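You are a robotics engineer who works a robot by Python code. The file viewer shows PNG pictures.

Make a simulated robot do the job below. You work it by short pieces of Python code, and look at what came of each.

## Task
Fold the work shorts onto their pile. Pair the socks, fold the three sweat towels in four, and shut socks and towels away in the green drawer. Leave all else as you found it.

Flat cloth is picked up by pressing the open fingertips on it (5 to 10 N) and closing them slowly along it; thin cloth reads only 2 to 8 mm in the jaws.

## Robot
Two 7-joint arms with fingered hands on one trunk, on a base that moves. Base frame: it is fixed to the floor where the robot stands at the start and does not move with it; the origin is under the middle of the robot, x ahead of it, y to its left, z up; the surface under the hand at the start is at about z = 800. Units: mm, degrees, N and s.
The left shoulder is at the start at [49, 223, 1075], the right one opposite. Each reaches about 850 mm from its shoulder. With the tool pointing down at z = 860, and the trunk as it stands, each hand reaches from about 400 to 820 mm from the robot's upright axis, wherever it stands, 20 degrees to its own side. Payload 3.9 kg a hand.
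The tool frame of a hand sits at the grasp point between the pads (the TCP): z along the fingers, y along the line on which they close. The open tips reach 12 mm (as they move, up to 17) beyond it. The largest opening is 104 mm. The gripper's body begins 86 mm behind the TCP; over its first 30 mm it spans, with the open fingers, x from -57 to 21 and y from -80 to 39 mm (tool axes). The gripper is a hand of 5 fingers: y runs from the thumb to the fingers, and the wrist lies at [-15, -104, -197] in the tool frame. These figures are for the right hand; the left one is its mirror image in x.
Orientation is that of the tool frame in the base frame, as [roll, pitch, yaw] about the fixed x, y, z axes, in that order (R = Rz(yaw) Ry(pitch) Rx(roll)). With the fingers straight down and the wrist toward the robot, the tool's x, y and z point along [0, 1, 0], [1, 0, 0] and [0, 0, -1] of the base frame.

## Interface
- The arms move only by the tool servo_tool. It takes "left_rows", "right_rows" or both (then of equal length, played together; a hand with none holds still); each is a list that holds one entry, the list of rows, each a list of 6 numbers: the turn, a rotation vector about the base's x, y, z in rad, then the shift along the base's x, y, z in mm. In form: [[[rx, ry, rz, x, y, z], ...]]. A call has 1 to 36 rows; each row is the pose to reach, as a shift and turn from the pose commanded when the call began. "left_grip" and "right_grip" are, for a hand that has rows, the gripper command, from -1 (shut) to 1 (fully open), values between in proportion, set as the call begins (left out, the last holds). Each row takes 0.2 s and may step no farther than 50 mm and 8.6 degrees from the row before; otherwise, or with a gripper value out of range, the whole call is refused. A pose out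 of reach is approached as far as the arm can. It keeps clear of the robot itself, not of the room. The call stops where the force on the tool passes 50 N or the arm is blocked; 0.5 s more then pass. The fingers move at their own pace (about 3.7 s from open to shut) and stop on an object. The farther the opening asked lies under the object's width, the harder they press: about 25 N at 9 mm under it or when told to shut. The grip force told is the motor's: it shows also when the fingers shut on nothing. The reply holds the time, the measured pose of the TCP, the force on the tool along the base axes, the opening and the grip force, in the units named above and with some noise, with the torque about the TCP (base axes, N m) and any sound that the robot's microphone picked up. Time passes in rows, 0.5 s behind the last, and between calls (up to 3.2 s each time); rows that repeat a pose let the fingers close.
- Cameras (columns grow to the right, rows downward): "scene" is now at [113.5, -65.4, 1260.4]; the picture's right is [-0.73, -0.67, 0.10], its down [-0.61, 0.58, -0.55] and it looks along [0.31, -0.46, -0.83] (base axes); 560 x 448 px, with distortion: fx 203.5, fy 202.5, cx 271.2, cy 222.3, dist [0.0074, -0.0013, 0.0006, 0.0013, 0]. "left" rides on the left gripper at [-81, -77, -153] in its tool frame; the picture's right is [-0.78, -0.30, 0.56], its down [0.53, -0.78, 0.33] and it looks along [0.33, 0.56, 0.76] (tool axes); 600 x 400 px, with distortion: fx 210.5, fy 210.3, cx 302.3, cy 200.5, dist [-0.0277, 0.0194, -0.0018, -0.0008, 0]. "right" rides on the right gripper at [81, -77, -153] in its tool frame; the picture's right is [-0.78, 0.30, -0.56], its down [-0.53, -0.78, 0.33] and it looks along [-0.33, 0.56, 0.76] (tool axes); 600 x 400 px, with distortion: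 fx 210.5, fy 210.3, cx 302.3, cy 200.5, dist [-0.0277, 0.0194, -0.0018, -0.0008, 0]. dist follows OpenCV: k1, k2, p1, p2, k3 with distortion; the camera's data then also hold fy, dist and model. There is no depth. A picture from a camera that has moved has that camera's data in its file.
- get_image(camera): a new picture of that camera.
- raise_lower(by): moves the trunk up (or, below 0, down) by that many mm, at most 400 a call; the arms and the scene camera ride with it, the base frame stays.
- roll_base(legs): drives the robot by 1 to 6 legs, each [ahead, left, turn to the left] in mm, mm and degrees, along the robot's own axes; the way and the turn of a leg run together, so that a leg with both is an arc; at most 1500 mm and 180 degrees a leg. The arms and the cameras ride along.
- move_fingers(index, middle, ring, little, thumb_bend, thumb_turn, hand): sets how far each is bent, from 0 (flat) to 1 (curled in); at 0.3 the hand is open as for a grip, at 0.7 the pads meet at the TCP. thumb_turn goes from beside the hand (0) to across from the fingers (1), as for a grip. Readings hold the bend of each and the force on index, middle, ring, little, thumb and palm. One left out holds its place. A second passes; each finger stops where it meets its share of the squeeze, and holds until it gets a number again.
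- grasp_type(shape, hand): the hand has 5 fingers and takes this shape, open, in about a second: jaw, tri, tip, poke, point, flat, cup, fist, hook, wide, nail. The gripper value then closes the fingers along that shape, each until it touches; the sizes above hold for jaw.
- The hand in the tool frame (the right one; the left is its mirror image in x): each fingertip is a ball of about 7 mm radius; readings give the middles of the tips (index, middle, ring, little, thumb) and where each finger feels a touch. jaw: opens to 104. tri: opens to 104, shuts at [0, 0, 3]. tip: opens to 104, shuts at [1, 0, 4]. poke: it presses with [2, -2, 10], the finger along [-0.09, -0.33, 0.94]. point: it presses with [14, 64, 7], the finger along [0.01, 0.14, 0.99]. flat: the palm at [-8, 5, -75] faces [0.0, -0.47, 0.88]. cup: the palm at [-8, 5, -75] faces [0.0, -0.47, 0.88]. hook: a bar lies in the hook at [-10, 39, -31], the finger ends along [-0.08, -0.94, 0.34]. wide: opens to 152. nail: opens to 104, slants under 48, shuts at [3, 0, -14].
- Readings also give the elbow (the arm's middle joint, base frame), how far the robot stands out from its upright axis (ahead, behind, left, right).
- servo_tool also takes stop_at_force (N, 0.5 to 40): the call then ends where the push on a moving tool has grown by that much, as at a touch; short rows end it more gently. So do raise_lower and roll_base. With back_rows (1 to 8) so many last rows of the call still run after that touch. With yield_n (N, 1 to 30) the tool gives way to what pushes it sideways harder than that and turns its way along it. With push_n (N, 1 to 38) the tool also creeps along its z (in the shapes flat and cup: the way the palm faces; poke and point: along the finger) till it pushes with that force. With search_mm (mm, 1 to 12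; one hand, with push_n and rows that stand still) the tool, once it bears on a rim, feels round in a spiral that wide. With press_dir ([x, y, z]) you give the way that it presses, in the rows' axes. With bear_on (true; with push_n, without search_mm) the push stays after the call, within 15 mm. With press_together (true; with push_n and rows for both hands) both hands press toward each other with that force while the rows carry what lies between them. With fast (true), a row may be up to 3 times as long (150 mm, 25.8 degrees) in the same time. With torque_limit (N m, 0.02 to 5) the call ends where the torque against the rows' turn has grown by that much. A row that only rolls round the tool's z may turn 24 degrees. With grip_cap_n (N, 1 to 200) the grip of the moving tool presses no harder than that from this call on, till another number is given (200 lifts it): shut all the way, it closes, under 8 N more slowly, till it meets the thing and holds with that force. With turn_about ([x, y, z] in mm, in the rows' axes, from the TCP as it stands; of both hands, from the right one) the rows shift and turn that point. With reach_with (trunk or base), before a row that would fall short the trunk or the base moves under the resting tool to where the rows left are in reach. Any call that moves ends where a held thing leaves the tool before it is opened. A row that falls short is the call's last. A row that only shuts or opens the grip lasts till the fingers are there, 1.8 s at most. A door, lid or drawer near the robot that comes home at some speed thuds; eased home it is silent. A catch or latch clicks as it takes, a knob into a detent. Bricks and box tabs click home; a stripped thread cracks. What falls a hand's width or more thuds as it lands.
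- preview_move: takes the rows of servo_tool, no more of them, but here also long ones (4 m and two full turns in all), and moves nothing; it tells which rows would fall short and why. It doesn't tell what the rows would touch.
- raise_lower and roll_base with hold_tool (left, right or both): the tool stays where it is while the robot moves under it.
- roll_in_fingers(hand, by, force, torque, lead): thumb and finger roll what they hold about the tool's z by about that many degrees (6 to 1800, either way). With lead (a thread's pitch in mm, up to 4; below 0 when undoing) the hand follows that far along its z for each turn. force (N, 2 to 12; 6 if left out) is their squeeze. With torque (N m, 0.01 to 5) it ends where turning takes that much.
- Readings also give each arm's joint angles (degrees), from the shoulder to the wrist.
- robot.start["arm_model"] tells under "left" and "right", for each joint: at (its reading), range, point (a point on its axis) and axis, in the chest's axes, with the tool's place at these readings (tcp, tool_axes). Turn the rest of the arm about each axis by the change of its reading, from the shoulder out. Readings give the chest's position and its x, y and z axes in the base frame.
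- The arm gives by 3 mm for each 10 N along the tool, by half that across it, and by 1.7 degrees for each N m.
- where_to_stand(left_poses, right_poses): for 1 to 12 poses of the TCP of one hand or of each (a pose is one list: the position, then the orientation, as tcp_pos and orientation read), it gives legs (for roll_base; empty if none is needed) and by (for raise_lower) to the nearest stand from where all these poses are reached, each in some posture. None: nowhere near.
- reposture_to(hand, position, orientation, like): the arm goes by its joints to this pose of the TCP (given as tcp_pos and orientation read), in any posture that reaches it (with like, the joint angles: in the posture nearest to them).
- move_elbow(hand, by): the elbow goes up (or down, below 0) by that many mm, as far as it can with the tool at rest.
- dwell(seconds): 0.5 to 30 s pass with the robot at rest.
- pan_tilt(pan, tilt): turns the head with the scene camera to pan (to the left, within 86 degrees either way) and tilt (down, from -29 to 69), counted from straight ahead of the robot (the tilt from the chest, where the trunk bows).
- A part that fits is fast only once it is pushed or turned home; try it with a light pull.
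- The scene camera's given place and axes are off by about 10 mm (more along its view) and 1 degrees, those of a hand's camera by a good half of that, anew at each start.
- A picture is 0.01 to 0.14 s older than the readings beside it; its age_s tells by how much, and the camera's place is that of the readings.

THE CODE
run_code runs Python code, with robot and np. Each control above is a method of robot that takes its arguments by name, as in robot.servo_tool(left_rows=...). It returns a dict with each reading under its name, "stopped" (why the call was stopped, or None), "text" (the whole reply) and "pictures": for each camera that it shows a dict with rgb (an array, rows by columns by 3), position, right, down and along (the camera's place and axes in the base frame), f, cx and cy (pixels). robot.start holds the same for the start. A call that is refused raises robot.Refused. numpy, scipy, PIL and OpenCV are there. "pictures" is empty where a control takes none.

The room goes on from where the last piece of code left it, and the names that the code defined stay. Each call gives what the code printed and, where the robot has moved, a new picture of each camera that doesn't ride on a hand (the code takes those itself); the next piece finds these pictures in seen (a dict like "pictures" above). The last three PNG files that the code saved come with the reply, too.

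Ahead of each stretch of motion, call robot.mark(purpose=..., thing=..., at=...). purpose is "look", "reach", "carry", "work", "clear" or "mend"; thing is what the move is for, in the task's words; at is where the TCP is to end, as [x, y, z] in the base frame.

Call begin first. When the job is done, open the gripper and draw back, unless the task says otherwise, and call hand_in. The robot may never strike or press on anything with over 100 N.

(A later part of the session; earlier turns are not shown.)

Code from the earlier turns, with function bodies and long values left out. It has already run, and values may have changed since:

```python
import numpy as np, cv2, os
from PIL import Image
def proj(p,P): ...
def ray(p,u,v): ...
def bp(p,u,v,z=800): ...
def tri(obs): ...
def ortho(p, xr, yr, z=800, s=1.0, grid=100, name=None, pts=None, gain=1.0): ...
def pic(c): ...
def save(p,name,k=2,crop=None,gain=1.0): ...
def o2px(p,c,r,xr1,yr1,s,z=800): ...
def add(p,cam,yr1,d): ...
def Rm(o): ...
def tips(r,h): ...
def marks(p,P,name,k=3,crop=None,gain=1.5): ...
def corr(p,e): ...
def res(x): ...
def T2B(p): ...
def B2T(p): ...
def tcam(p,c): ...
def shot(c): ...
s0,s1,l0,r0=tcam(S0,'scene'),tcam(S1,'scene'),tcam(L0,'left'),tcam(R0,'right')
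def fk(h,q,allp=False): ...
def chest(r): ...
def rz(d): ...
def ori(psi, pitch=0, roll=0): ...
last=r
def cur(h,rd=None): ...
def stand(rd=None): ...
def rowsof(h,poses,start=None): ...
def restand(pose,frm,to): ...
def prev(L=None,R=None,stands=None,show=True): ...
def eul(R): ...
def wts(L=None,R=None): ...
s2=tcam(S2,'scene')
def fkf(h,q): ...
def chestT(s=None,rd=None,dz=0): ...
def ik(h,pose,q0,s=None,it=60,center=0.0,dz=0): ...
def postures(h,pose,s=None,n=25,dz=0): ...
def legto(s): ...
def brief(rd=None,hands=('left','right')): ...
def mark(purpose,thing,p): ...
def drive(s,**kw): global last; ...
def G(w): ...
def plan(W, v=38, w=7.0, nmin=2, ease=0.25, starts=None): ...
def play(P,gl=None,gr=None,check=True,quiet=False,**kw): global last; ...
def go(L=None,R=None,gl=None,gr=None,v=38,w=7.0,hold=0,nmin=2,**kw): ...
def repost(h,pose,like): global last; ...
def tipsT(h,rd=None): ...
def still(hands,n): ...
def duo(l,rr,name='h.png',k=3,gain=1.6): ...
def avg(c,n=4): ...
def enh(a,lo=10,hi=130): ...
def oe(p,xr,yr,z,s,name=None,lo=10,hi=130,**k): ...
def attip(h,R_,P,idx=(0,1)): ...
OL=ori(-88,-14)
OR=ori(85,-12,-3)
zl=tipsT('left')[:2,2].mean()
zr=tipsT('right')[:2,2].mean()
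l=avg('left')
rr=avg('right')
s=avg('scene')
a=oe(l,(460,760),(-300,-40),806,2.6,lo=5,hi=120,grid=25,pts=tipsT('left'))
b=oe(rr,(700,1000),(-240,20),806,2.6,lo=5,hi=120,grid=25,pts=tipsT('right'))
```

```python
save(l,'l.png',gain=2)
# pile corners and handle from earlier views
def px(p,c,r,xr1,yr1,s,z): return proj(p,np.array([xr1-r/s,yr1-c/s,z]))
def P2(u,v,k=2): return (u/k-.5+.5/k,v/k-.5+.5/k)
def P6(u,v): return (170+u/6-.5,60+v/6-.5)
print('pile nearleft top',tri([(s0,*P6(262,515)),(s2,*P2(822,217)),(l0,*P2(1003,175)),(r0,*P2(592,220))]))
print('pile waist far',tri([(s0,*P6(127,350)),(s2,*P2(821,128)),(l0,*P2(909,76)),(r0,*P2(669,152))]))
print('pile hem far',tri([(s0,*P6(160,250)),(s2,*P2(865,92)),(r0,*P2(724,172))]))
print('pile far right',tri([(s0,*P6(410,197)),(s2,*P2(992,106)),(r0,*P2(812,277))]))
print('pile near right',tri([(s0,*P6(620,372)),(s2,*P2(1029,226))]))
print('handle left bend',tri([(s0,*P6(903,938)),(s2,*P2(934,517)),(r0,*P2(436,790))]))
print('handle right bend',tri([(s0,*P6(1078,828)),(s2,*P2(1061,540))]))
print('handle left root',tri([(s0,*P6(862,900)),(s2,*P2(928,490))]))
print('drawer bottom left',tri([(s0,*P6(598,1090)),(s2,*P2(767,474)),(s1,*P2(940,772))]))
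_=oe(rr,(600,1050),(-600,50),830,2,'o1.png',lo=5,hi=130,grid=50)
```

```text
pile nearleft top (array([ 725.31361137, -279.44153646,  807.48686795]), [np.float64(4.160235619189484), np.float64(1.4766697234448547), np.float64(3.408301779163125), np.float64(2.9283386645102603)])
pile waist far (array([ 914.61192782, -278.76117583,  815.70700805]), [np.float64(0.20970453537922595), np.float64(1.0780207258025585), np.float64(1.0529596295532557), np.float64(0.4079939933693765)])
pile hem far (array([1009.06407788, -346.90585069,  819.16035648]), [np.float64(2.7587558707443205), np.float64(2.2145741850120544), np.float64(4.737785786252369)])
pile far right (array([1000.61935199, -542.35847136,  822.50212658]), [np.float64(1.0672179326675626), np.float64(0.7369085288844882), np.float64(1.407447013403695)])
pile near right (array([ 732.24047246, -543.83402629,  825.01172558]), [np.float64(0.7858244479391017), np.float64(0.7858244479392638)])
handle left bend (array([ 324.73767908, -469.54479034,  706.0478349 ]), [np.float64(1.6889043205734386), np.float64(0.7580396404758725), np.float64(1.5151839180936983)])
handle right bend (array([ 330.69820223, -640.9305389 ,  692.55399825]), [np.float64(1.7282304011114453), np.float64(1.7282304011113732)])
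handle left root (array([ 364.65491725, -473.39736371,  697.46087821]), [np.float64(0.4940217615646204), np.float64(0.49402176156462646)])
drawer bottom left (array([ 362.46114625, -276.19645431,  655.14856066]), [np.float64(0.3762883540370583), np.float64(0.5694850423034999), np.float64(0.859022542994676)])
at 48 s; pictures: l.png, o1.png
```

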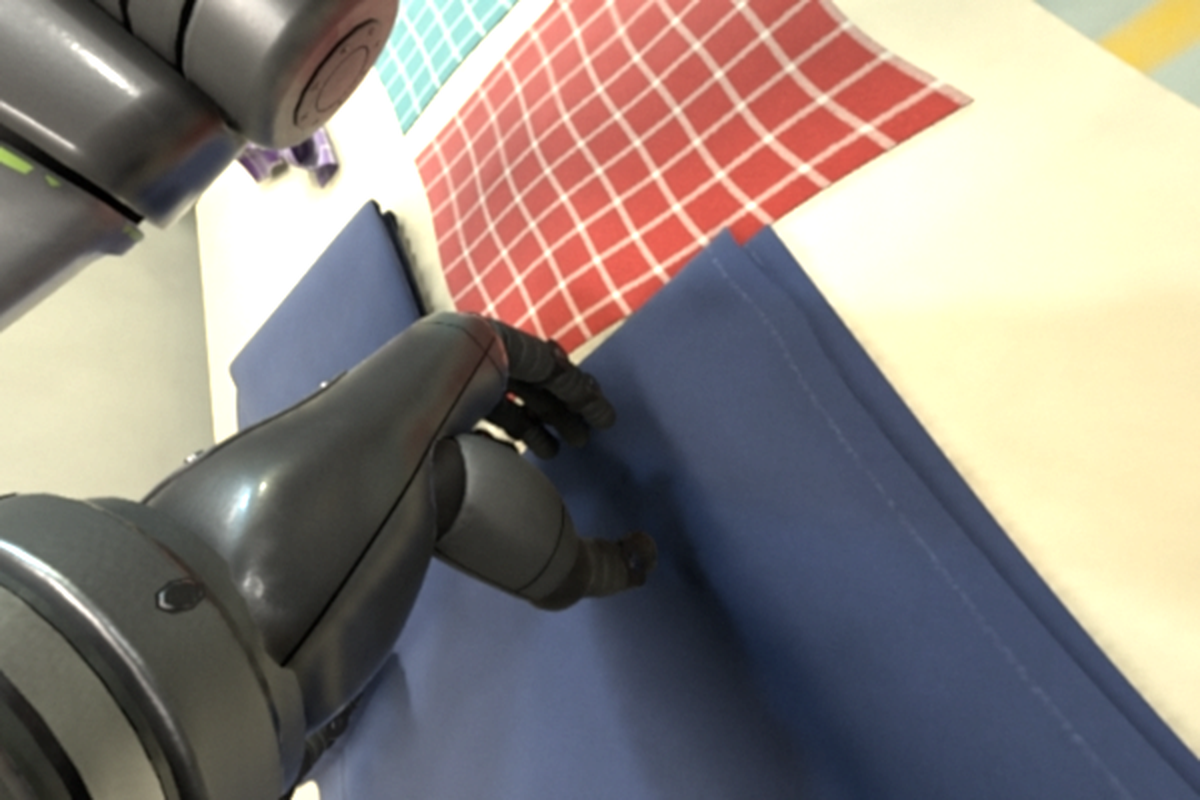

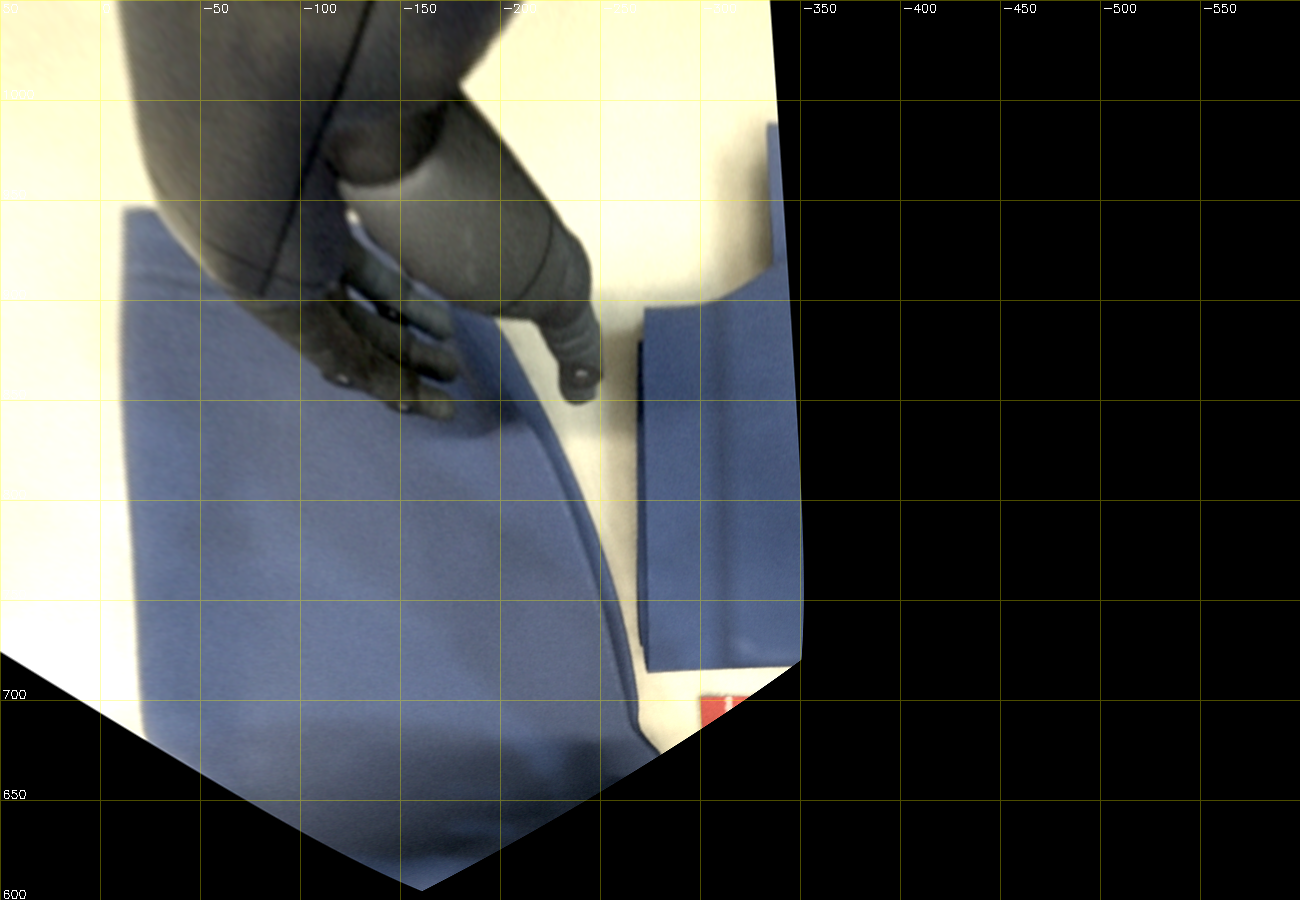

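```python
def handcam(h,pose):
    ref=shot(h);p0,R0_=cur(h);q=dict(ref);D=pose[1]@R0_.T
    q['position']=np.asarray(pose[0])+D@(ref['position']-p0)
    for k in('right','down','along'): q[k]=D@ref[k]
    return q
c31=handcam('left',([514.6,49.9,1029],ori(-85.4,-5)))
for nm,(u,v) in dict(corner=(905,195),hip=(980,245),linktop=(1000,270),linkbot=(915,380),bottommid=(1150,290)).items():
    d=ray(c31,*P2(u,v));out=[]
    for t in(400,450,500,550,600,700,800):
        P=c31['position']+t*d;out.append(np.round(rz(-19.5)@(P-[192.9,27.9,0])).astype(int).tolist())
    print(nm,out)
S_=stand()
def seq(SC,dL=-25,dR=12,rollL=-22,rollR=-22,zt=1100):
    L=[([725,-20,870],ori(dL,0,-8)),([725,-20,815],ori(dL,0,-8)),([725,-20,zt],ori(dL,0,-8))]
    R=[([725,-222,870],ori(dR)),([725,-222,815],ori(dR)),([725,-222,zt],ori(dR))]
    Ss=[S_]*3
    L.append(restand(L[-1],S_,SC));R.append(restand(R[-1],S_,SC));Ss.append(SC)
    c0=(L[-1][0]+R[-1][0])/2;ph0=SC[2]-S_[2]
    for f in(.33,.66,1):
        ph=ph0+(90-ph0)*f;c=c0+(np.array([838,-310,zt])-c0)*f;d=rz(ph)@[0,101,0]
        L.append((c+d,ori(dL+ph,0,-8+(rollL+8)*f)));R.append((c-d,ori(dR+ph,0,rollR*f)));Ss.append(SC)
    for b,z,pt in((-420,980,8),(-520,865,15)):
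        L.append(([737,b,z],ori(dL+90,pt,rollL)));R.append(([939,b,z],ori(dR+90,pt,rollR)));Ss.append(SC)
    return L,R,Ss
for SC in([175,-520,25],[175,-480,35],[170,-560,30]):
  for dL,dR in((-25,12),(-35,0),(-45,0)):
    L,R,Ss=seq(np.array(SC,float),dL,dR);o=prev(L,R,Ss,show=False);print(SC,dL,dR,{k:v[:170] for k,v in o.items() if 'short' in k})
```

```text
corner [[62, -157, 866], [39, -176, 826], [15, -195, 786], [-9, -213, 746], [-32, -232, 706], [-80, -269, 627], [-127, -307, 547]]
hip [[63, -101, 845], [39, -112, 802], [15, -124, 760], [-8, -135, 718], [-32, -147, 675], [-79, -170, 590], [-127, -193, 505]]
linktop [[68, -82, 837], [45, -91, 794], [22, -100, 750], [-1, -109, 707], [-23, -118, 664], [-69, -137, 577], [-115, -155, 490]]
linkbot [[148, -72, 804], [135, -80, 756], [122, -88, 709], [109, -96, 661], [96, -104, 614], [70, -120, 518], [44, -136, 423]]
bottommid [[50, -19, 840], [25, -21, 797], [0, -22, 754], [-26, -24, 710], [-51, -25, 667], [-101, -28, 581], [-152, -31, 495]]
[175, -520, 25] -25 12 {'left hand would fall short': 'row 9 (row 9: joint 2 at its end (1 is at the shoulder); short by 57.0 mm and 3.0 degrees; no clear posture reaches the last pose from here; it does with the base -71.0 m', 'right hand would fall short': 'row 7, 8 (row 7: the arm is stretched; short by 62.0 mm and 16.0 degrees; another posture of the arm reaches the last pose; with reach_with the robot looks for a place fr'}
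[175, -520, 25] -35 0 {'left hand would fall short': 'row 9 (row 9: joint 2 at its end (1 is at the shoulder); short by 12.0 mm and 1.0 degrees; no clear posture reaches the last pose from here; it does with the base -71.0 m', 'right hand would fall short': 'row 7, 8 (row 7: the arm is stretched; short by 47.0 mm and 12.0 degrees; another posture of the arm reaches the last pose; with reach_with the robot looks for a place fr'}
[175, -520, 25] -45 0 {'right hand would fall short': 'row 7, 8 (row 7: the arm is stretched; short by 47.0 mm and 12.0 degrees; another posture of the arm reaches the last pose; with reach_with the robot looks for a place fr'}
[175, -480, 35] -25 12 {'left hand would fall short': "row 8, 9 (row 8: the arm would meet the robot's body; short by 90.0 mm and 5.0 degrees; no clear posture reaches the last pose from here; it does with the base -141.0 mm ", 'right hand would fall short': 'row 7 (row 7: the arm is stretched; short by 6.0 mm and 2.0 degrees; another posture of the arm reaches the last pose; with reach_with the robot looks for a place from wh'}
[175, -480, 35] -35 0 {'left hand would fall short': "row 8, 9 (row 8: the arm would meet the robot's body; short by 31.0 mm and 1.0 degrees; no clear posture reaches the last pose from here; it does with the base -141.0 mm "}
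[175, -480, 35] -45 0 {'left hand would fall short': 'row 9 (row 9: joint 2 at its end (1 is at the shoulder); short by 120.0 mm and 6.0 degrees; no clear posture reaches the last pose from here; it does with the base -71.0 '}
[170, -560, 30] -25 12 {'left hand would fall short': 'row 9 (row 9: joint 2 at its end (1 is at the shoulder); short by 55.0 mm and 3.0 degrees; no clear posture reaches the last pose from here; it does with the base -71.0 m', 'right hand would fall short': 'row 7, 8 (row 7: the arm is stretched; short by 65.0 mm and 15.0 degrees; another posture of the arm reaches the last pose; with reach_with the robot looks for a place fr'}
[170, -560, 30] -35 0 {'left hand would fall short': 'row 9 (row 9: joint 2 at its end (1 is at the shoulder); short by 7.0 mm and 0.0 degrees; no clear posture reaches the last pose from here; it does with the base -71.0 mm', 'right hand would fall short': 'row 7, 8 (row 7: the arm is stretched; short by 51.0 mm and 12.0 degrees; another posture of the arm reaches the last pose; with reach_with the robot looks for a place fr'}
[170, -560, 30] -45 0 {'right hand would fall short': 'row 7, 8 (row 7: the arm is stretched; short by 51.0 mm and 12.0 degrees; another posture of the arm reaches the last pose; with reach_with the robot looks for a place fr'}
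at 49 s; pictures: scene
```

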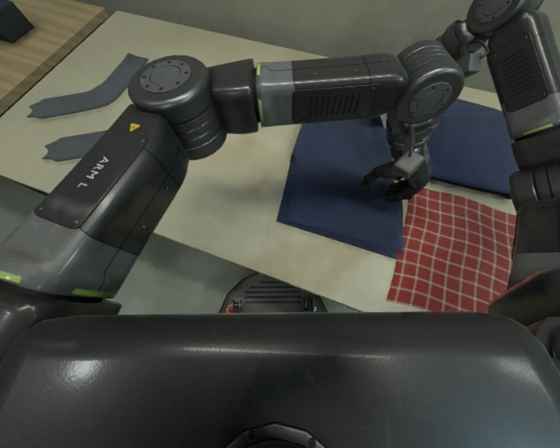

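```python
for SC in([205,-540,22],[205,-570,27],[205,-600,25],[200,-540,30]):
  for dL,dR,rl,rr_ in((-30,5,-25,-28),(-35,0,-20,-28),(-40,0,-15,-28),(-20,10,-25,-30)):
    L,R,Ss=seq(np.array(SC,float),dL,dR,rl,rr_,1085);o=prev(L,R,Ss,show=False);print(SC,dL,dR,{k[:5]:v[:105] for k,v in o.items() if 'short' in k})
```

```text
[205, -540, 22] -30 5 {'right': 'row 7 (row 7: the arm is stretched; short by 22.0 mm and 5.0 degrees; another posture of the arm reaches '}
[205, -540, 22] -35 0 {'right': 'row 7 (row 7: the arm is stretched; short by 17.0 mm and 4.0 degrees; another posture of the arm reaches '}
[205, -540, 22] -40 0 {'right': 'row 7 (row 7: the arm is stretched; short by 17.0 mm and 4.0 degrees; another posture of the arm reaches '}
[205, -540, 22] -20 10 {'right': 'row 7 (row 7: the arm is stretched; short by 21.0 mm and 5.0 degrees; another posture of the arm reaches '}
[205, -570, 27] -30 5 {'right': 'row 7 (row 7: the arm is stretched; short by 16.0 mm and 4.0 degrees; another posture of the arm reaches '}
[205, -570, 27] -35 0 {'right': 'row 7 (row 7: the arm is stretched; short by 11.0 mm and 2.0 degrees; another posture of the arm reaches '}
[205, -570, 27] -40 0 {'right': 'row 7 (row 7: the arm is stretched; short by 11.0 mm and 2.0 degrees; another posture of the arm reaches '}
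[205, -570, 27] -20 10 {'right': 'row 7 (row 7: the arm is stretched; short by 15.0 mm and 3.0 degrees; another posture of the arm reaches '}
[205, -600, 25] -30 5 {'right': 'row 7, 8 (row 7: the arm is stretched; short by 48.0 mm and 11.0 degrees; another posture of the arm reac'}
[205, -600, 25] -35 0 {'right': 'row 7, 8 (row 7: the arm is stretched; short by 44.0 mm and 10.0 degrees; another posture of the arm reac'}
[205, -600, 25] -40 0 {'right': 'row 7, 8 (row 7: the arm is stretched; short by 44.0 mm and 10.0 degrees; another posture of the arm reac'}
[205, -600, 25] -20 10 {'right': 'row 7, 8 (row 7: the arm is stretched; short by 46.0 mm and 10.0 degrees; another posture of the arm reac'}
[200, -540, 30] -30 5 {'left ': 'row 9 (row 9: joint 2 at its end (1 is at the shoulder); short by 22.0 mm and 1.0 degrees; no clear postu'}
[200, -540, 30] -35 0 {'left ': 'row 9 (row 9: joint 2 at its end (1 is at the shoulder); short by 21.0 mm and 1.0 degrees; no clear postu'}
[200, -540, 30] -40 0 {'left ': 'row 9 (row 9: joint 2 at its end (1 is at the shoulder); short by 23.0 mm and 1.0 degrees; no clear postu'}
[200, -540, 30] -20 10 {'left ': 'row 9 (row 9: joint 2 at its end (1 is at the shoulder); short by 67.0 mm and 3.0 degrees; no clear postu'}
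at 49 s; pictures: scene
```

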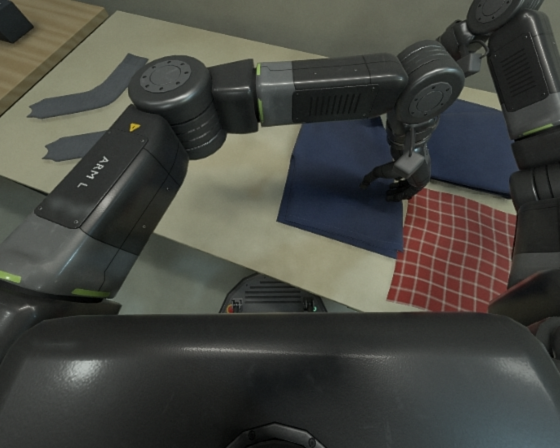

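```python
dL,dR=-22,8
OL=ori(dL,0,-7);OR=ori(dR,0,3)
mark('reach','work shorts',[727,-28,830])
go(L=[([660,-100,880],ori(-60,-6,-3)),([727,-28,850],OL),([727,-28,832],OL)],
   R=[([810,-215,878],ori(55,-6,0)),([727,-222,852],OR),([727,-222,834],OR)],v=35,w=8)
l=avg('left');rr=avg('right');s=avg('scene')
a=oe(l,(600,860),(-150,90),805,2.6,lo=5,hi=140,grid=25,pts=tipsT('left'))
b=oe(rr,(600,860),(-330,-90),805,2.6,lo=5,hi=140,grid=25,pts=tipsT('right'))
Image.fromarray(np.hstack([a,b])).save('o0.png')
_=oe(s,(440,1020),(-350,150),805,1.8,'o1.png',lo=5,hi=150,grid=50)
```

```text
t 51.9 stopped None stand [ 197.8 -121.3   20.5] chestz 1079.8 {}
  left [727.3 -28.2 831.7] z [-0.05 -0.11 -0.99] psi -22 F [0.  0.  0.1] gap 49.7 grip 0.1 ff [0.0, 0.1, 0.0, 0.0, 0.1, 0.0] q [92, 14, -91, 86, 69, -53, 38]
  right [ 726.9 -222.   833.1] z [-0.01  0.05 -1.  ] psi 8 F [ 0.   0.  -0.1] gap 49.7 grip 0.1 ff [0.0, 0.1, 0.0, 0.0, 0.2, 0.0] q [48, 63, -41, 128, 43, -85, 64]
  extra {"left joints allow a turn about the tool's z of": [90.0, -110.0], "right joints allow a turn about the tool's z of": [100.0, -230.0]}
at 52 s; pictures: scene, o0.png, o1.png
```

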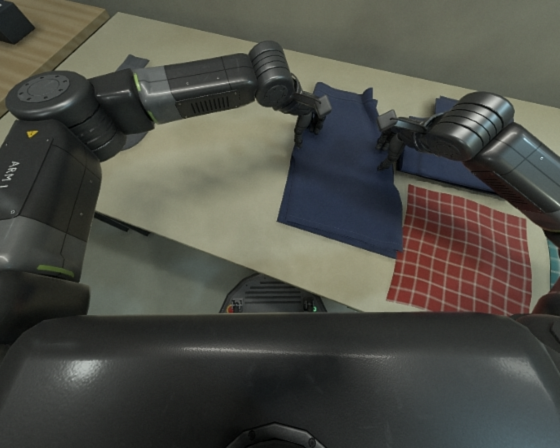

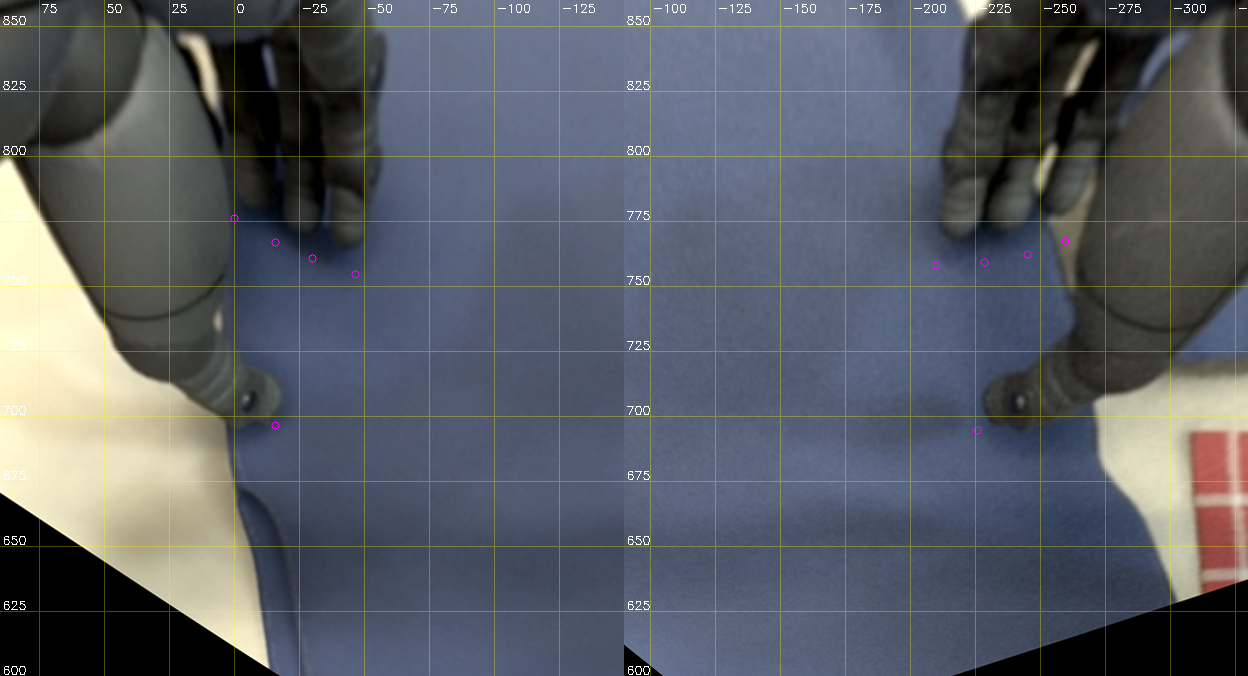

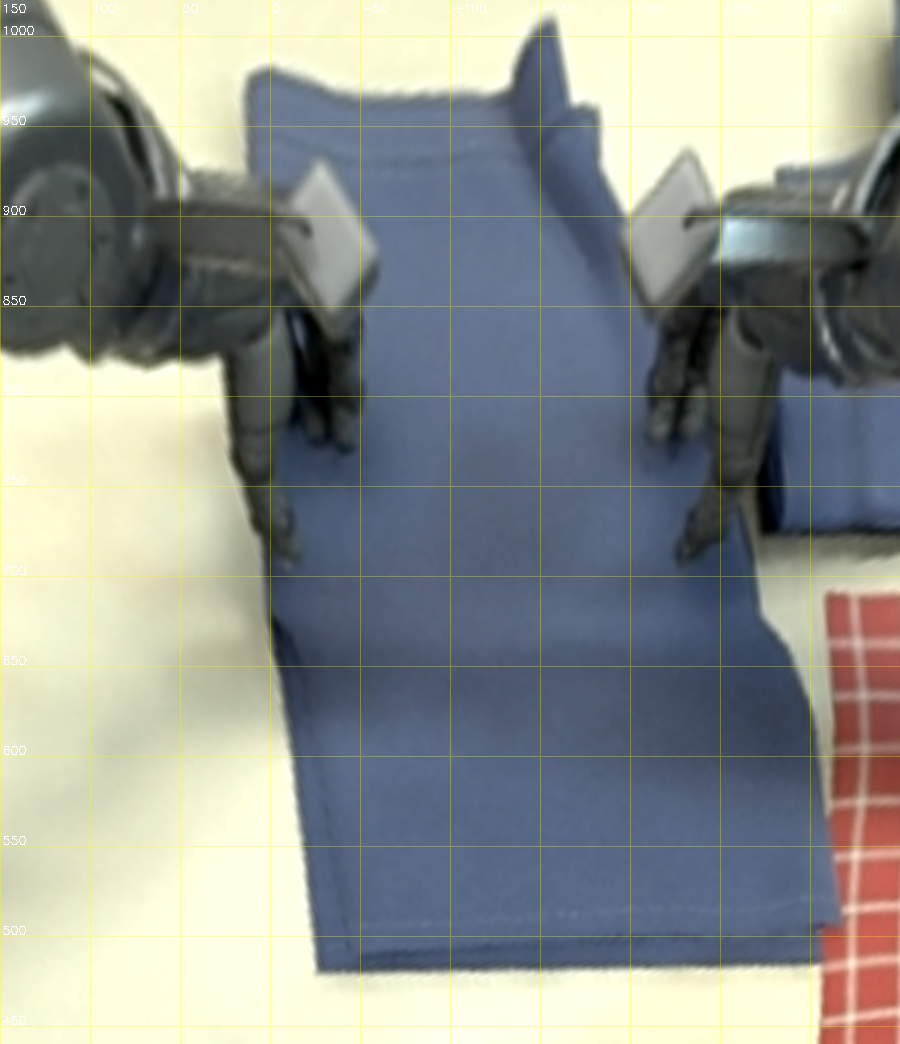

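```python
def pinch(hands,n=8,rows=11,pre=4):
    play(still(hands,pre),push_n=n,check=False)
    play(still(hands,rows),gl=-1,gr=-1,push_n=n,check=False)
mark('reach','work shorts',[727,-28,815])
go(L=[([727,-28,819],OL)],R=[([727,-224,819],OR)],nmin=3,quiet=True)
pinch(['left','right'],8)
mark('carry','work shorts',[727,-28,900])
go(L=[([727,-27,900],OL)],R=[([727,-225,900],OR)],v=18)
l=avg('left');rr=avg('right');s=avg('scene');save(l,'l.png',gain=2);save(rr,'r.png',gain=2);save(s,'s.png',k=4,crop=(220,40,480,290),gain=2)
```

```text
t 54.2 stopped None stand [ 197.8 -121.3   20.5] chestz 1079.9 {}
  left [726.9 -29.2 815.9] z [-0.04 -0.11 -0.99] psi -22 F [-0.2  0.9  7.1] gap 49.7 grip 0.0 ff [0.0, 0.0, 0.1, 0.0, 0.1, 0.0] q [90, 14, -91, 86, 66, -52, 39]
  right [ 727.2 -223.5  815. ] z [-0.    0.05 -1.  ] psi 8 F [-0.6 -0.2  7.9] gap 50.6 grip 0.1 ff [0.0, 0.0, 0.0, 0.0, 0.0, 0.0] q [45, 63, -42, 127, 40, -83, 65]
  extra {'left_mean force': [0.42, 0.46, 4.55], 'right_mean force': [-0.16, -0.18, 4.79], "left joints allow a turn about the tool's z of": [90.0, -110.0], "right joints allow a turn about the tool's z of": [100.0, -230.0]}
t 59.2 stopped None stand [ 197.8 -121.3   20.5] chestz 1079.9 {}
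  left [726.8 -30.7 816.8] z [-0.04 -0.11 -0.99] psi -22 F [ 0.6 -1.7  8.7] gap 0.0 grip 24.9 ff [0.0, 0.1, 0.1, 0.0, 0.0, 0.0] q [90, 14, -91, 86, 66, -52, 39]
  right [ 726.5 -221.5  815.5] z [-0.    0.06 -1.  ] psi 8 F [-0.6  3.4  8.1] gap 0.0 grip 25.7 ff [0.0, 0.0, 0.0, 0.0, 0.0, 0.0] q [46, 63, -42, 127, 40, -83, 65]
  extra {'left_mean force': [0.16, -1.98, 8.38], 'right_mean force': [-0.06, 3.33, 8.0], "left joints allow a turn about the tool's z of": [90.0, -110.0], "right joints allow a turn about the tool's z of": [100.0, -230.0]}
t 60.7 stopped None stand [ 197.8 -121.4   20.5] chestz 1079.7 {}
  left [725.8 -27.  895.5] z [-0.05 -0.11 -0.99] psi -22 F [-0.  -5.8 -0.4] gap 0.0 grip 25.8 ff [0.0, 0.1, 0.1, 0.0, 0.0, 0.1] q [97, 14, -86, 88, 74, -59, 37]
  right [ 726.6 -224.9  895.4] z [-0.01  0.06 -1.  ] psi 8 F [-0.2  5.9 -0.9] gap 0.0 grip 24.4 ff [0.0, 0.0, 0.1, 0.0, 0.1, 0.0] q [56, 62, -37, 128, 51, -94, 62]
  extra {"left joints allow a turn about the tool's z of": [90.0, -110.0], "right joints allow a turn about the tool's z of": [110.0, -230.0]}
at 61 s; pictures: scene, l.png, r.png, s.png
```

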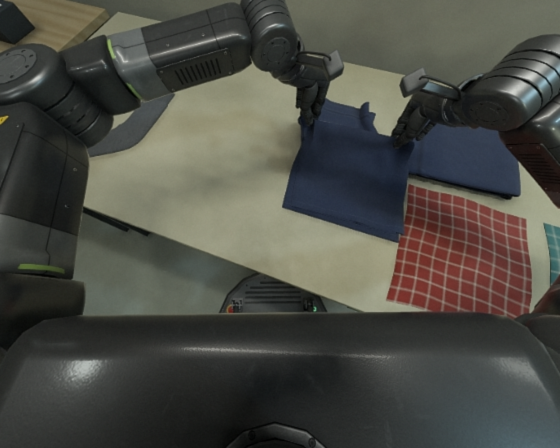

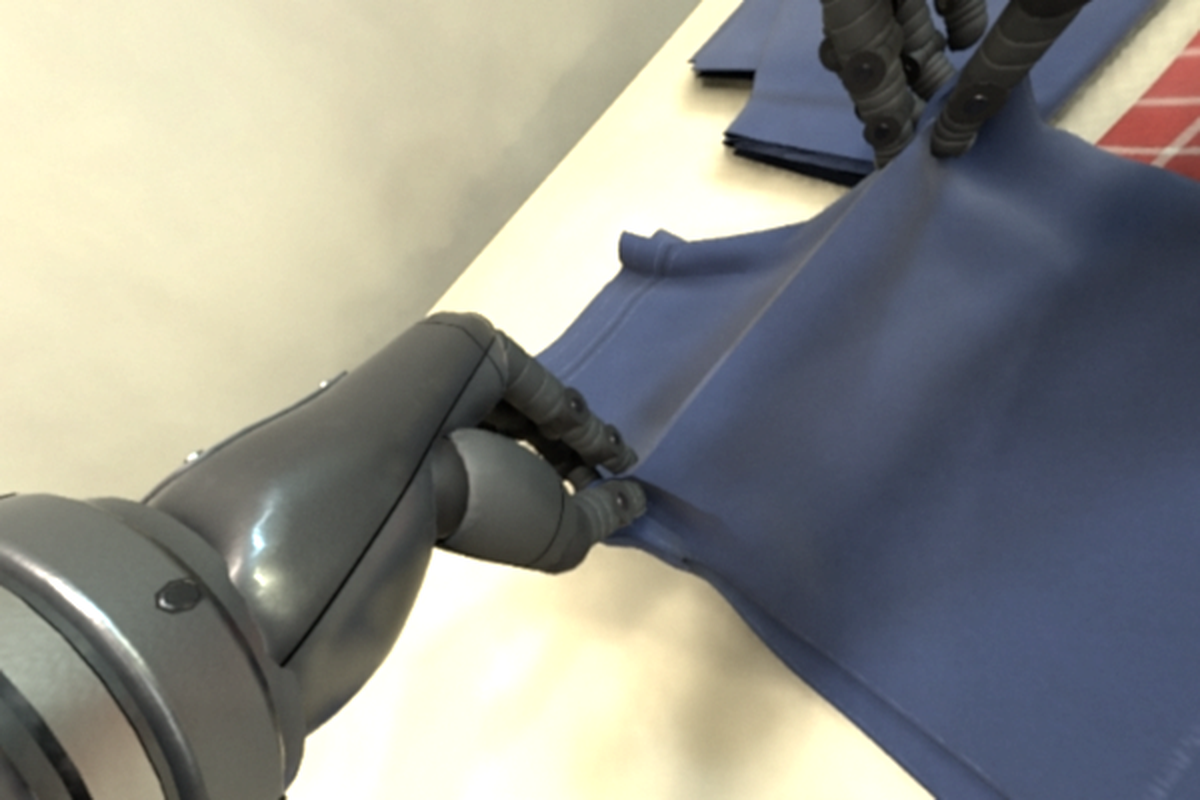

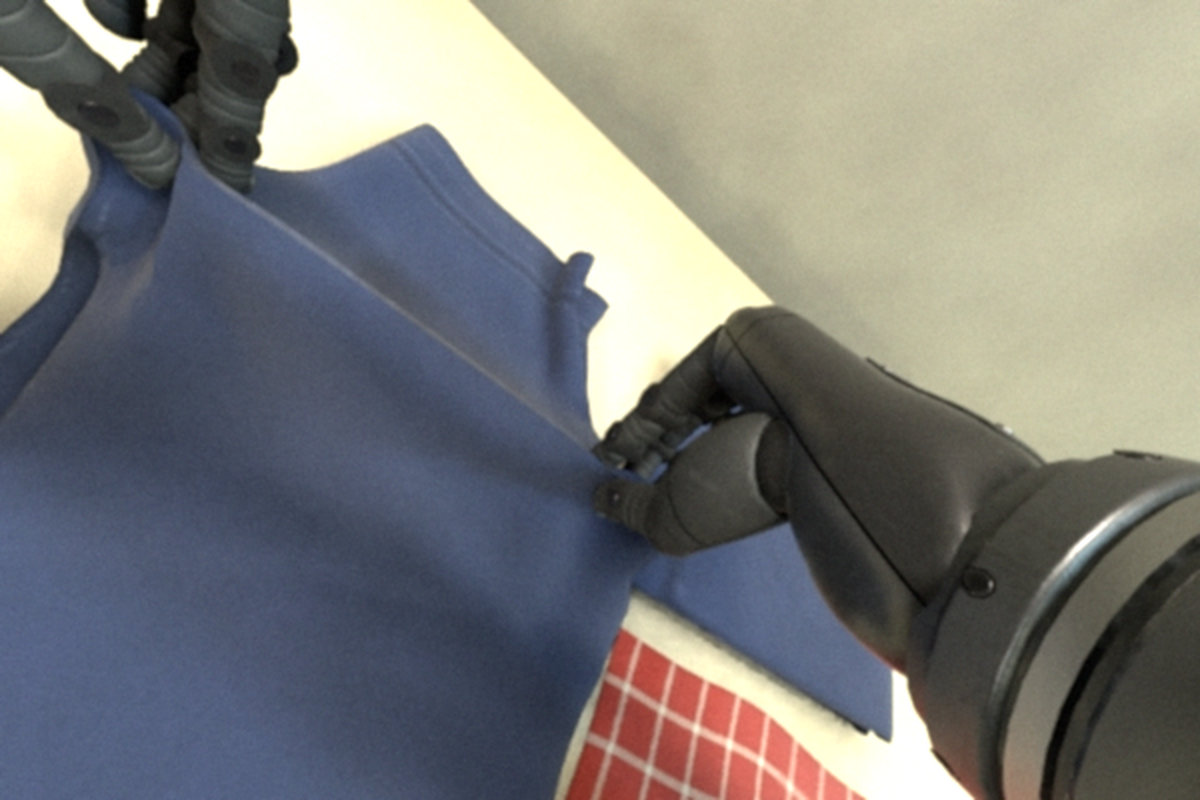

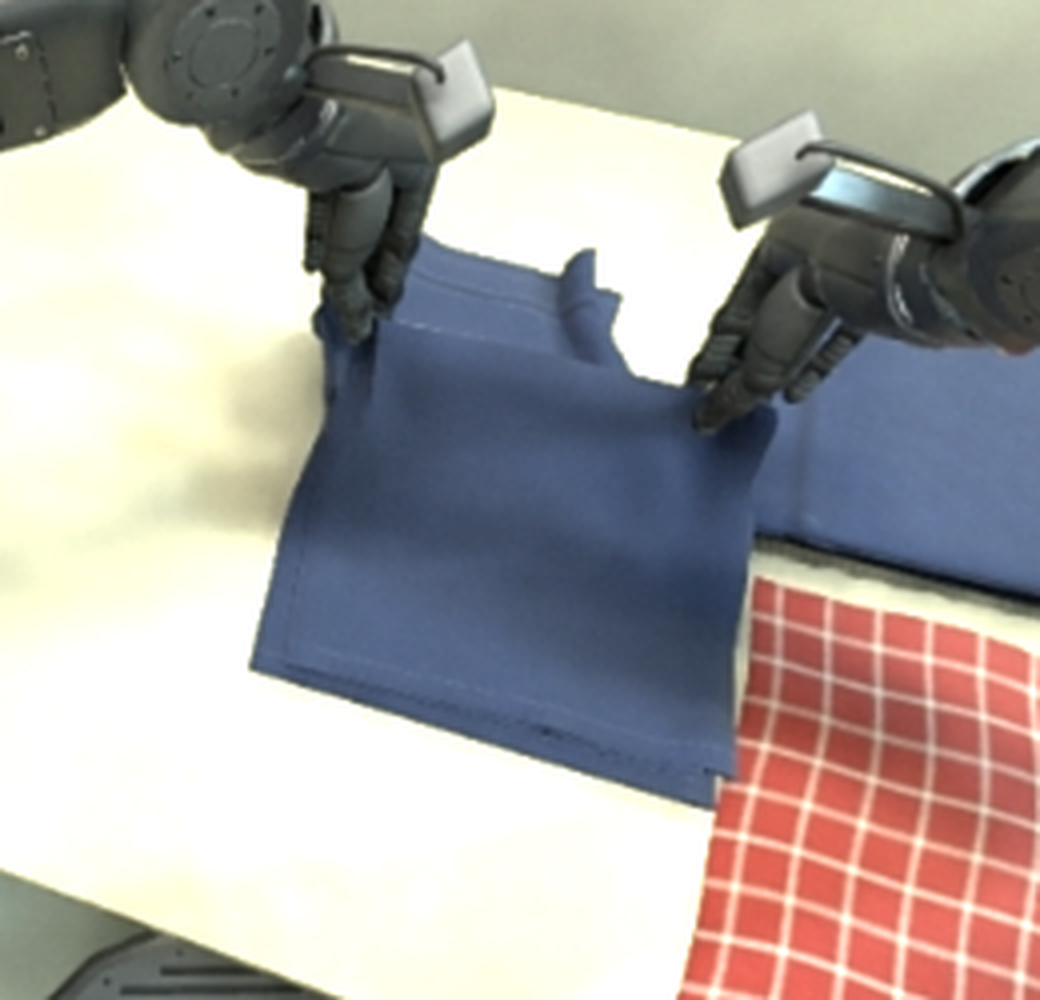

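```python
mark('carry','work shorts',[727,-20,1090])
go(L=[([727,-22,940],OL),([727,-15,1090],OL)],R=[([727,-213,940],OR),([727,-205,1090],OR)],v=28)
l=avg('left');rr=avg('right');s=avg('scene');save(l,'l.png',gain=2);save(rr,'r.png',gain=2);save(s,'s.png',k=2,gain=2)
```

```text
t 63.0 stopped None stand [ 197.8 -121.4   20.5] chestz 1079.5 {}
  left [ 728.   -13.8 1089.1] z [-0.05 -0.11 -0.99] psi -22 F [-0.1 -0.6 -1. ] gap 0.0 grip 25.0 ff [0.0, 0.0, 0.1, 0.1, 0.0, 0.1] q [114, 11, -75, 74, 91, -75, 27]
  right [ 727.8 -206.5 1089.2] z [-0.01  0.05 -1.  ] psi 8 F [-0.3  0.6 -1.4] gap 0.0 grip 24.6 ff [0.0, 0.0, 0.0, 0.1, 0.0, 0.0] q [108, 57, -59, 114, 76, -107, 63]
  extra {"left joints allow a turn about the tool's z of": [70.0, -90.0], "right joints allow a turn about the tool's z of": [120.0, -140.0]}
at 63 s; pictures: scene, l.png, r.png, s.png
```

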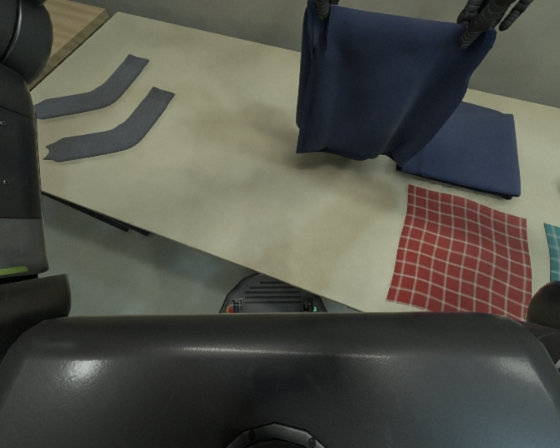

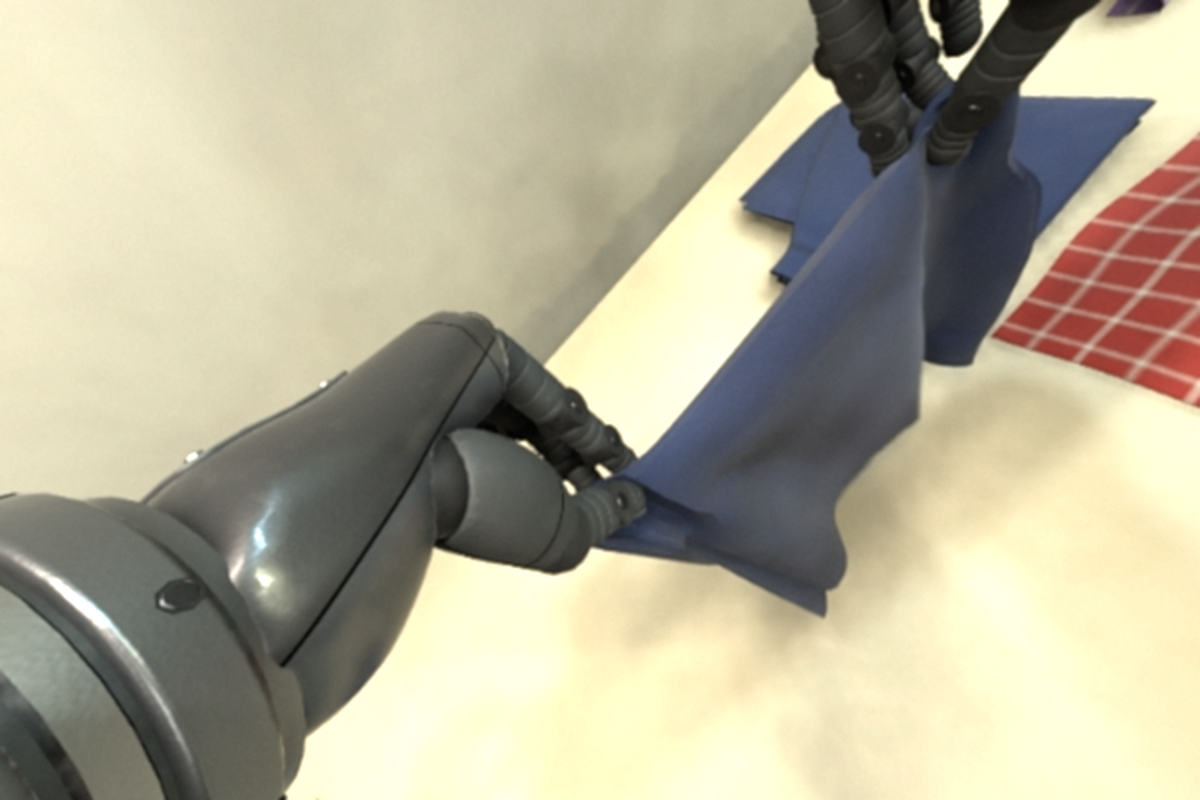

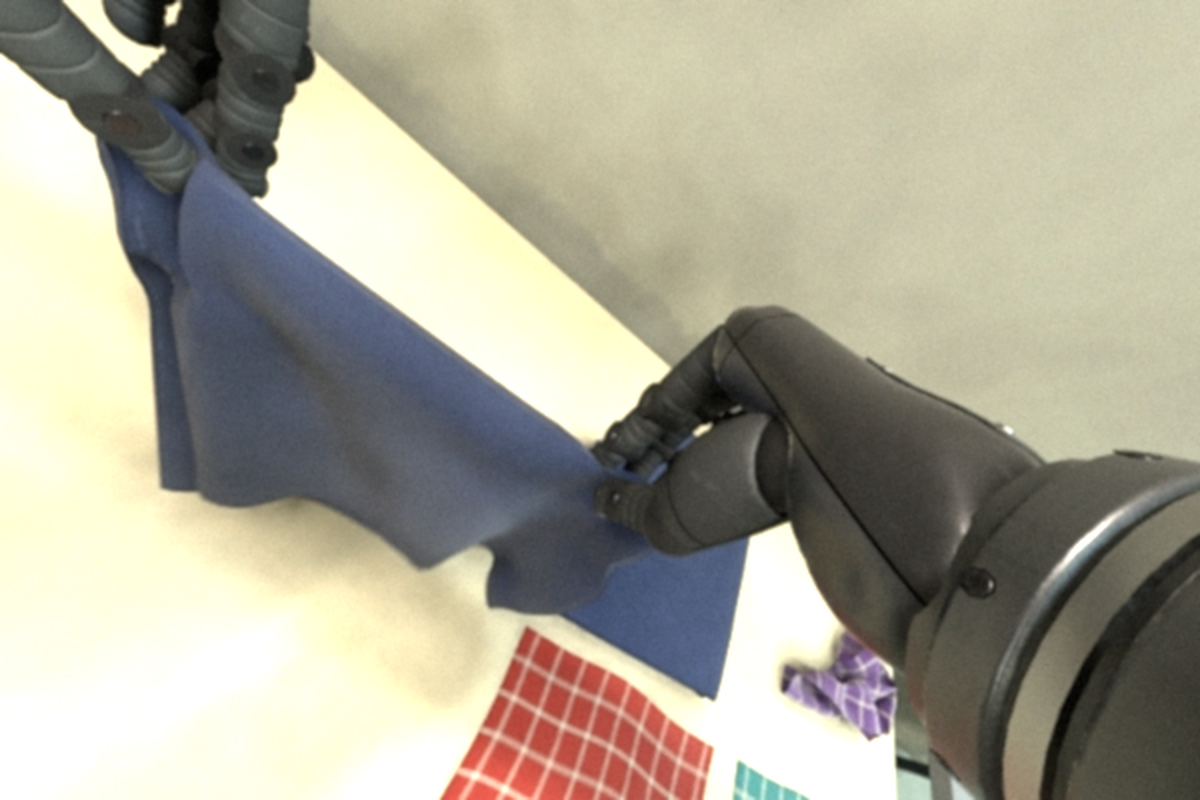

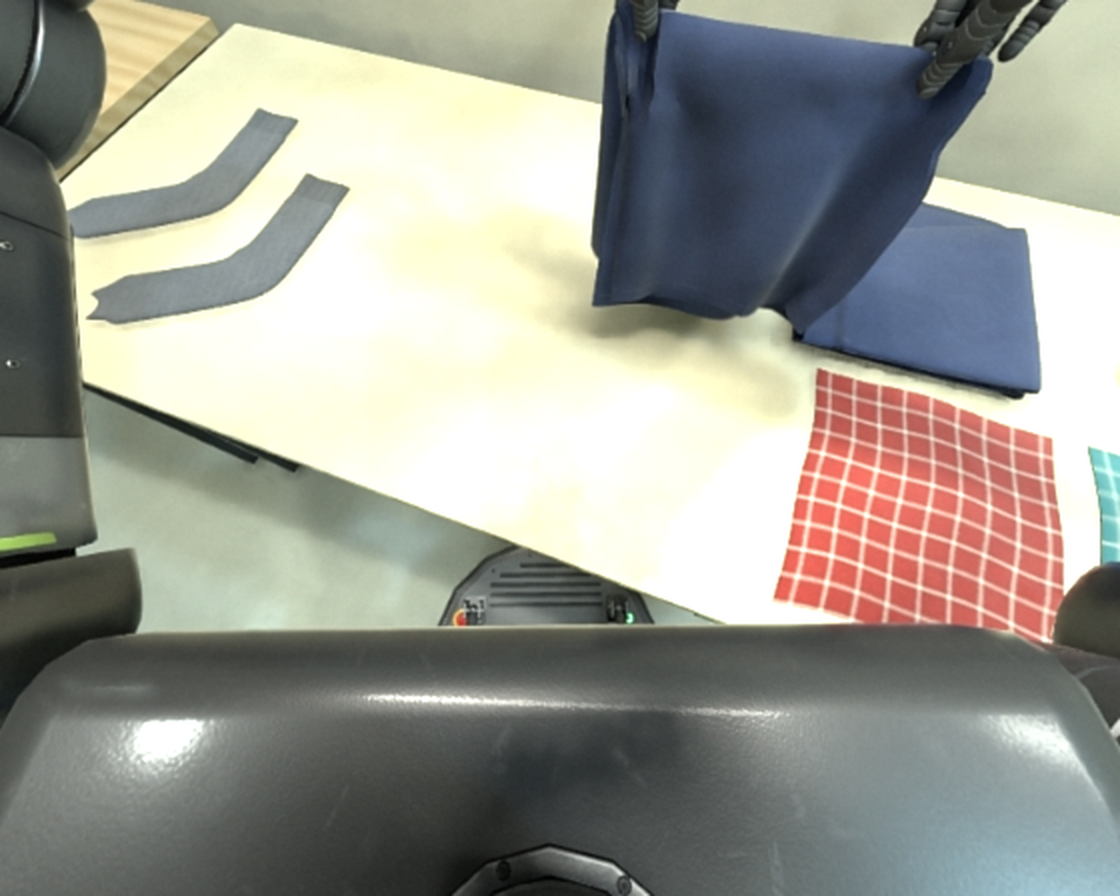

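```python
print(tri([(s,*P2(594,305)),(l,*P2(826,615)),(rr,*P2(163,487))]))
print(tri([(s,*P2(745,315)),(l,*P2(918,418)),(rr,*P2(425,568))]))
print(tri([(s,*P2(990,62)),(l,*P2(1015,97))]))
S_=stand();SC=np.array([205,-555,26.]);HS=96
def turnseq(L0_,R0_,zt=1088):
    c0=(L0_[0]+R0_[0])/2;dd=L0_[0]-R0_[0];ph0=np.degrees(np.arctan2(dd[1],dd[0]))-90
    L=[];R=[]
    for f in(.2,.4,.6,.8,1):
        ph=ph0+(90-ph0)*f;c=c0+(np.array([838,-315,zt])-c0)*f;d=rz(ph)@[0,HS,0]
        L.append((c+d,ori(dL+ph,5*f,-7-15*f)));R.append((c-d,ori(dR+ph,12*f,3-28*f)))
    return L,R
def layseq():
    L=[];R=[]
    for b,z,pt in((-345,1040,8),(-430,955,12),(-505,880,15),(-520,858,15)):
        L.append(([838-HS,b,z],ori(dL+90,pt,-22)));R.append(([838+HS,b,z],ori(dR+90,pt+5,-25)))
    return L,R
L0_,R0_=restand(cur('left'),S_,SC),restand(cur('right'),S_,SC)
L,R=turnseq(L0_,R0_);L2,R2=layseq()
o=prev(L+L2,R+R2,[SC]*9,show=False);print({k:v for k,v in o.items() if 'short' in k})
```

```text
(array([643.53755975, -21.97041674, 862.4152708 ]), [np.float64(2.3542704878349223), np.float64(3.007558947313694), np.float64(1.0627166151171326)])
(array([ 684.41110509, -189.79751124,  865.91746045]), [np.float64(0.9493262877613317), np.float64(1.3958240622808011), np.float64(1.1243461259012844)])
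(array([ 705.38502487, -228.24946487, 1098.9792369 ]), [np.float64(4.937093546337741), np.float64(4.937093546337809)])
{'left hand would fall short': 'row 9 (row 9: joint 2 at its end (1 is at the shoulder); short by 17.0 mm and 0.0 degrees; no clear posture reaches the last pose from here; it does with the base -71.0 mm ahead and -71.0 to the left; it does with the tool turned by [-10.0, 10.0, -5.0] degrees about the base axes; with reach_with the robot looks for a place from which the rows are in reach)'}
at 66 s; pictures: scene
```

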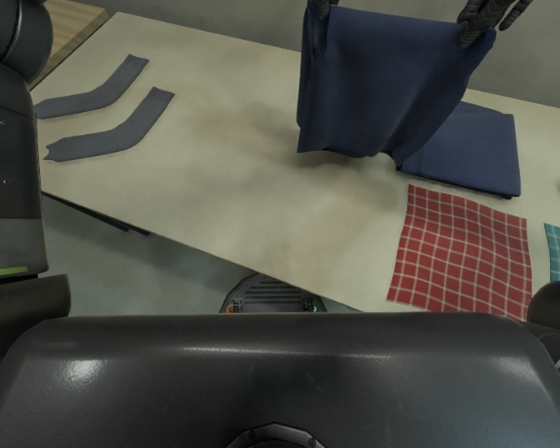

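```python
def turnseq(L0_,R0_,zt=1085,b=-285):
    c0=(L0_[0]+R0_[0])/2;dd=L0_[0]-R0_[0];ph0=np.degrees(np.arctan2(dd[1],dd[0]))-90
    L=[];R=[]
    for f in(.2,.4,.6,.8,1):
        ph=ph0+(90-ph0)*f;c=c0+(np.array([838,b,zt])-c0)*f;d=rz(ph)@[0,HS,0]
        L.append((c+d,ori(dL+ph,15*f,-7-15*f)));R.append((c-d,ori(dR+ph,22*f,3-28*f)))
    return L,R
def layseq():
    L=[];R=[]
    for b,z,pt in((-345,1040,15),(-430,955,15),(-505,880,12),(-520,858,10)):
        L.append(([838-HS,b,z],ori(dL+90,pt,-22)));R.append(([838+HS,b,z],ori(dR+90,pt+7,-25)))
    return L,R
ok=[]
for SC in([205,-555,26],[205,-570,26],[208,-555,23],[208,-575,24]):
    SC=np.array(SC,float)
    L0_,R0_=restand(cur('left'),S_,SC),restand(cur('right'),S_,SC)
    L,R=turnseq(L0_,R0_);L2,R2=layseq()
    o=prev(L+L2,R+R2,[SC]*9,show=False);bad={k:v[:120] for k,v in o.items() if 'short' in k};print(SC,bad)
    if not bad: ok.append(SC)
if ok:
    SC=ok[min(1,len(ok)-1)]
    mark('carry','work shorts',[742,-285,1085])
    drive(SC)
```

```text
[ 205. -555.   26.] {}
[ 205. -570.   26.] {}
[ 208. -555.   23.] {}
[ 208. -575.   24.] {'right hand would fall short': 'row 5 (row 5: the arm is stretched; short by 8.0 mm and 2.0 degrees; another posture of the arm reaches the last pose; w'}
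t 70.7 stopped None stand [ 199.1 -571.5   25.8] chestz 1079.6 {}
  left [ 717.3 -411.8 1089.7] z [-0.04 -0.11 -0.99] psi -16 F [-0.1 -1.  -0.9] gap 0.0 grip 25.0 ff [0.0, 0.0, 0.0, 0.0, 0.0, 0.1] q [114, 11, -75, 74, 91, -75, 27]
  right [ 735.8 -604.4 1089.4] z [-0.01  0.05 -1.  ] psi 13 F [-0.4  1.  -1.4] gap 0.0 grip 25.2 ff [0.0, 0.0, 0.0, 0.1, 0.1, 0.0] q [108, 57, -59, 114, 76, -107, 63]
at 71 s; pictures: scene
```

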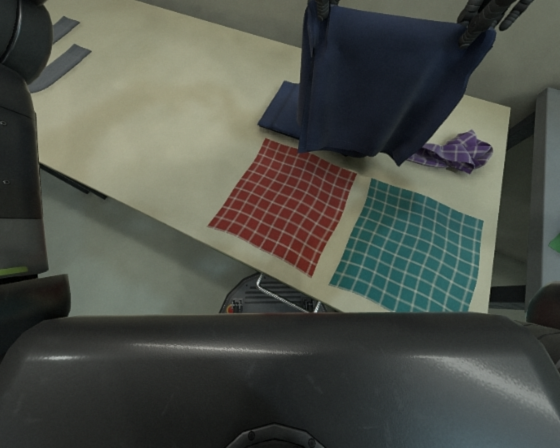

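```python
S4=avg('scene')
L,R=turnseq(cur('left'),cur('right'),b=-295)
mark('carry','work shorts',L[-1][0])
go(L=L,R=R,v=30,w=6)
l=avg('left');rr=avg('right');s=avg('scene');save(l,'l.png',gain=2);save(rr,'r.png',gain=2);save(s,'s.png',k=2,gain=2)
```

```text
t 75.4 stopped None stand [ 199.2 -571.6   25.8] chestz 1079.9 {}
  left [ 741.3 -293.3 1084.8] z [ 0.44  0.09 -0.89] psi 68 F [ 3.5  0.9 -1.6] gap 0.0 grip 25.0 ff [0.0, 0.0, 0.1, 0.1, 0.0, 0.0] q [120, 10, -90, 86, 55, -99, 116]
  right [ 934.2 -292.3 1085.4] z [ 0.37  0.4  -0.84] psi 98 F [-2.2 -0.3 -0.6] gap 0.0 grip 24.8 ff [0.0, 0.0, 0.0, 0.1, 0.0, 0.0] q [107, 4, -48, 13, 94, -61, -75]
  extra {"left joints allow a turn about the tool's z of": [190.0, -80.0], "right joints allow a turn about the tool's z of": [0.0, 0.0]}
at 76 s; pictures: scene, l.png, r.png, s.png
```

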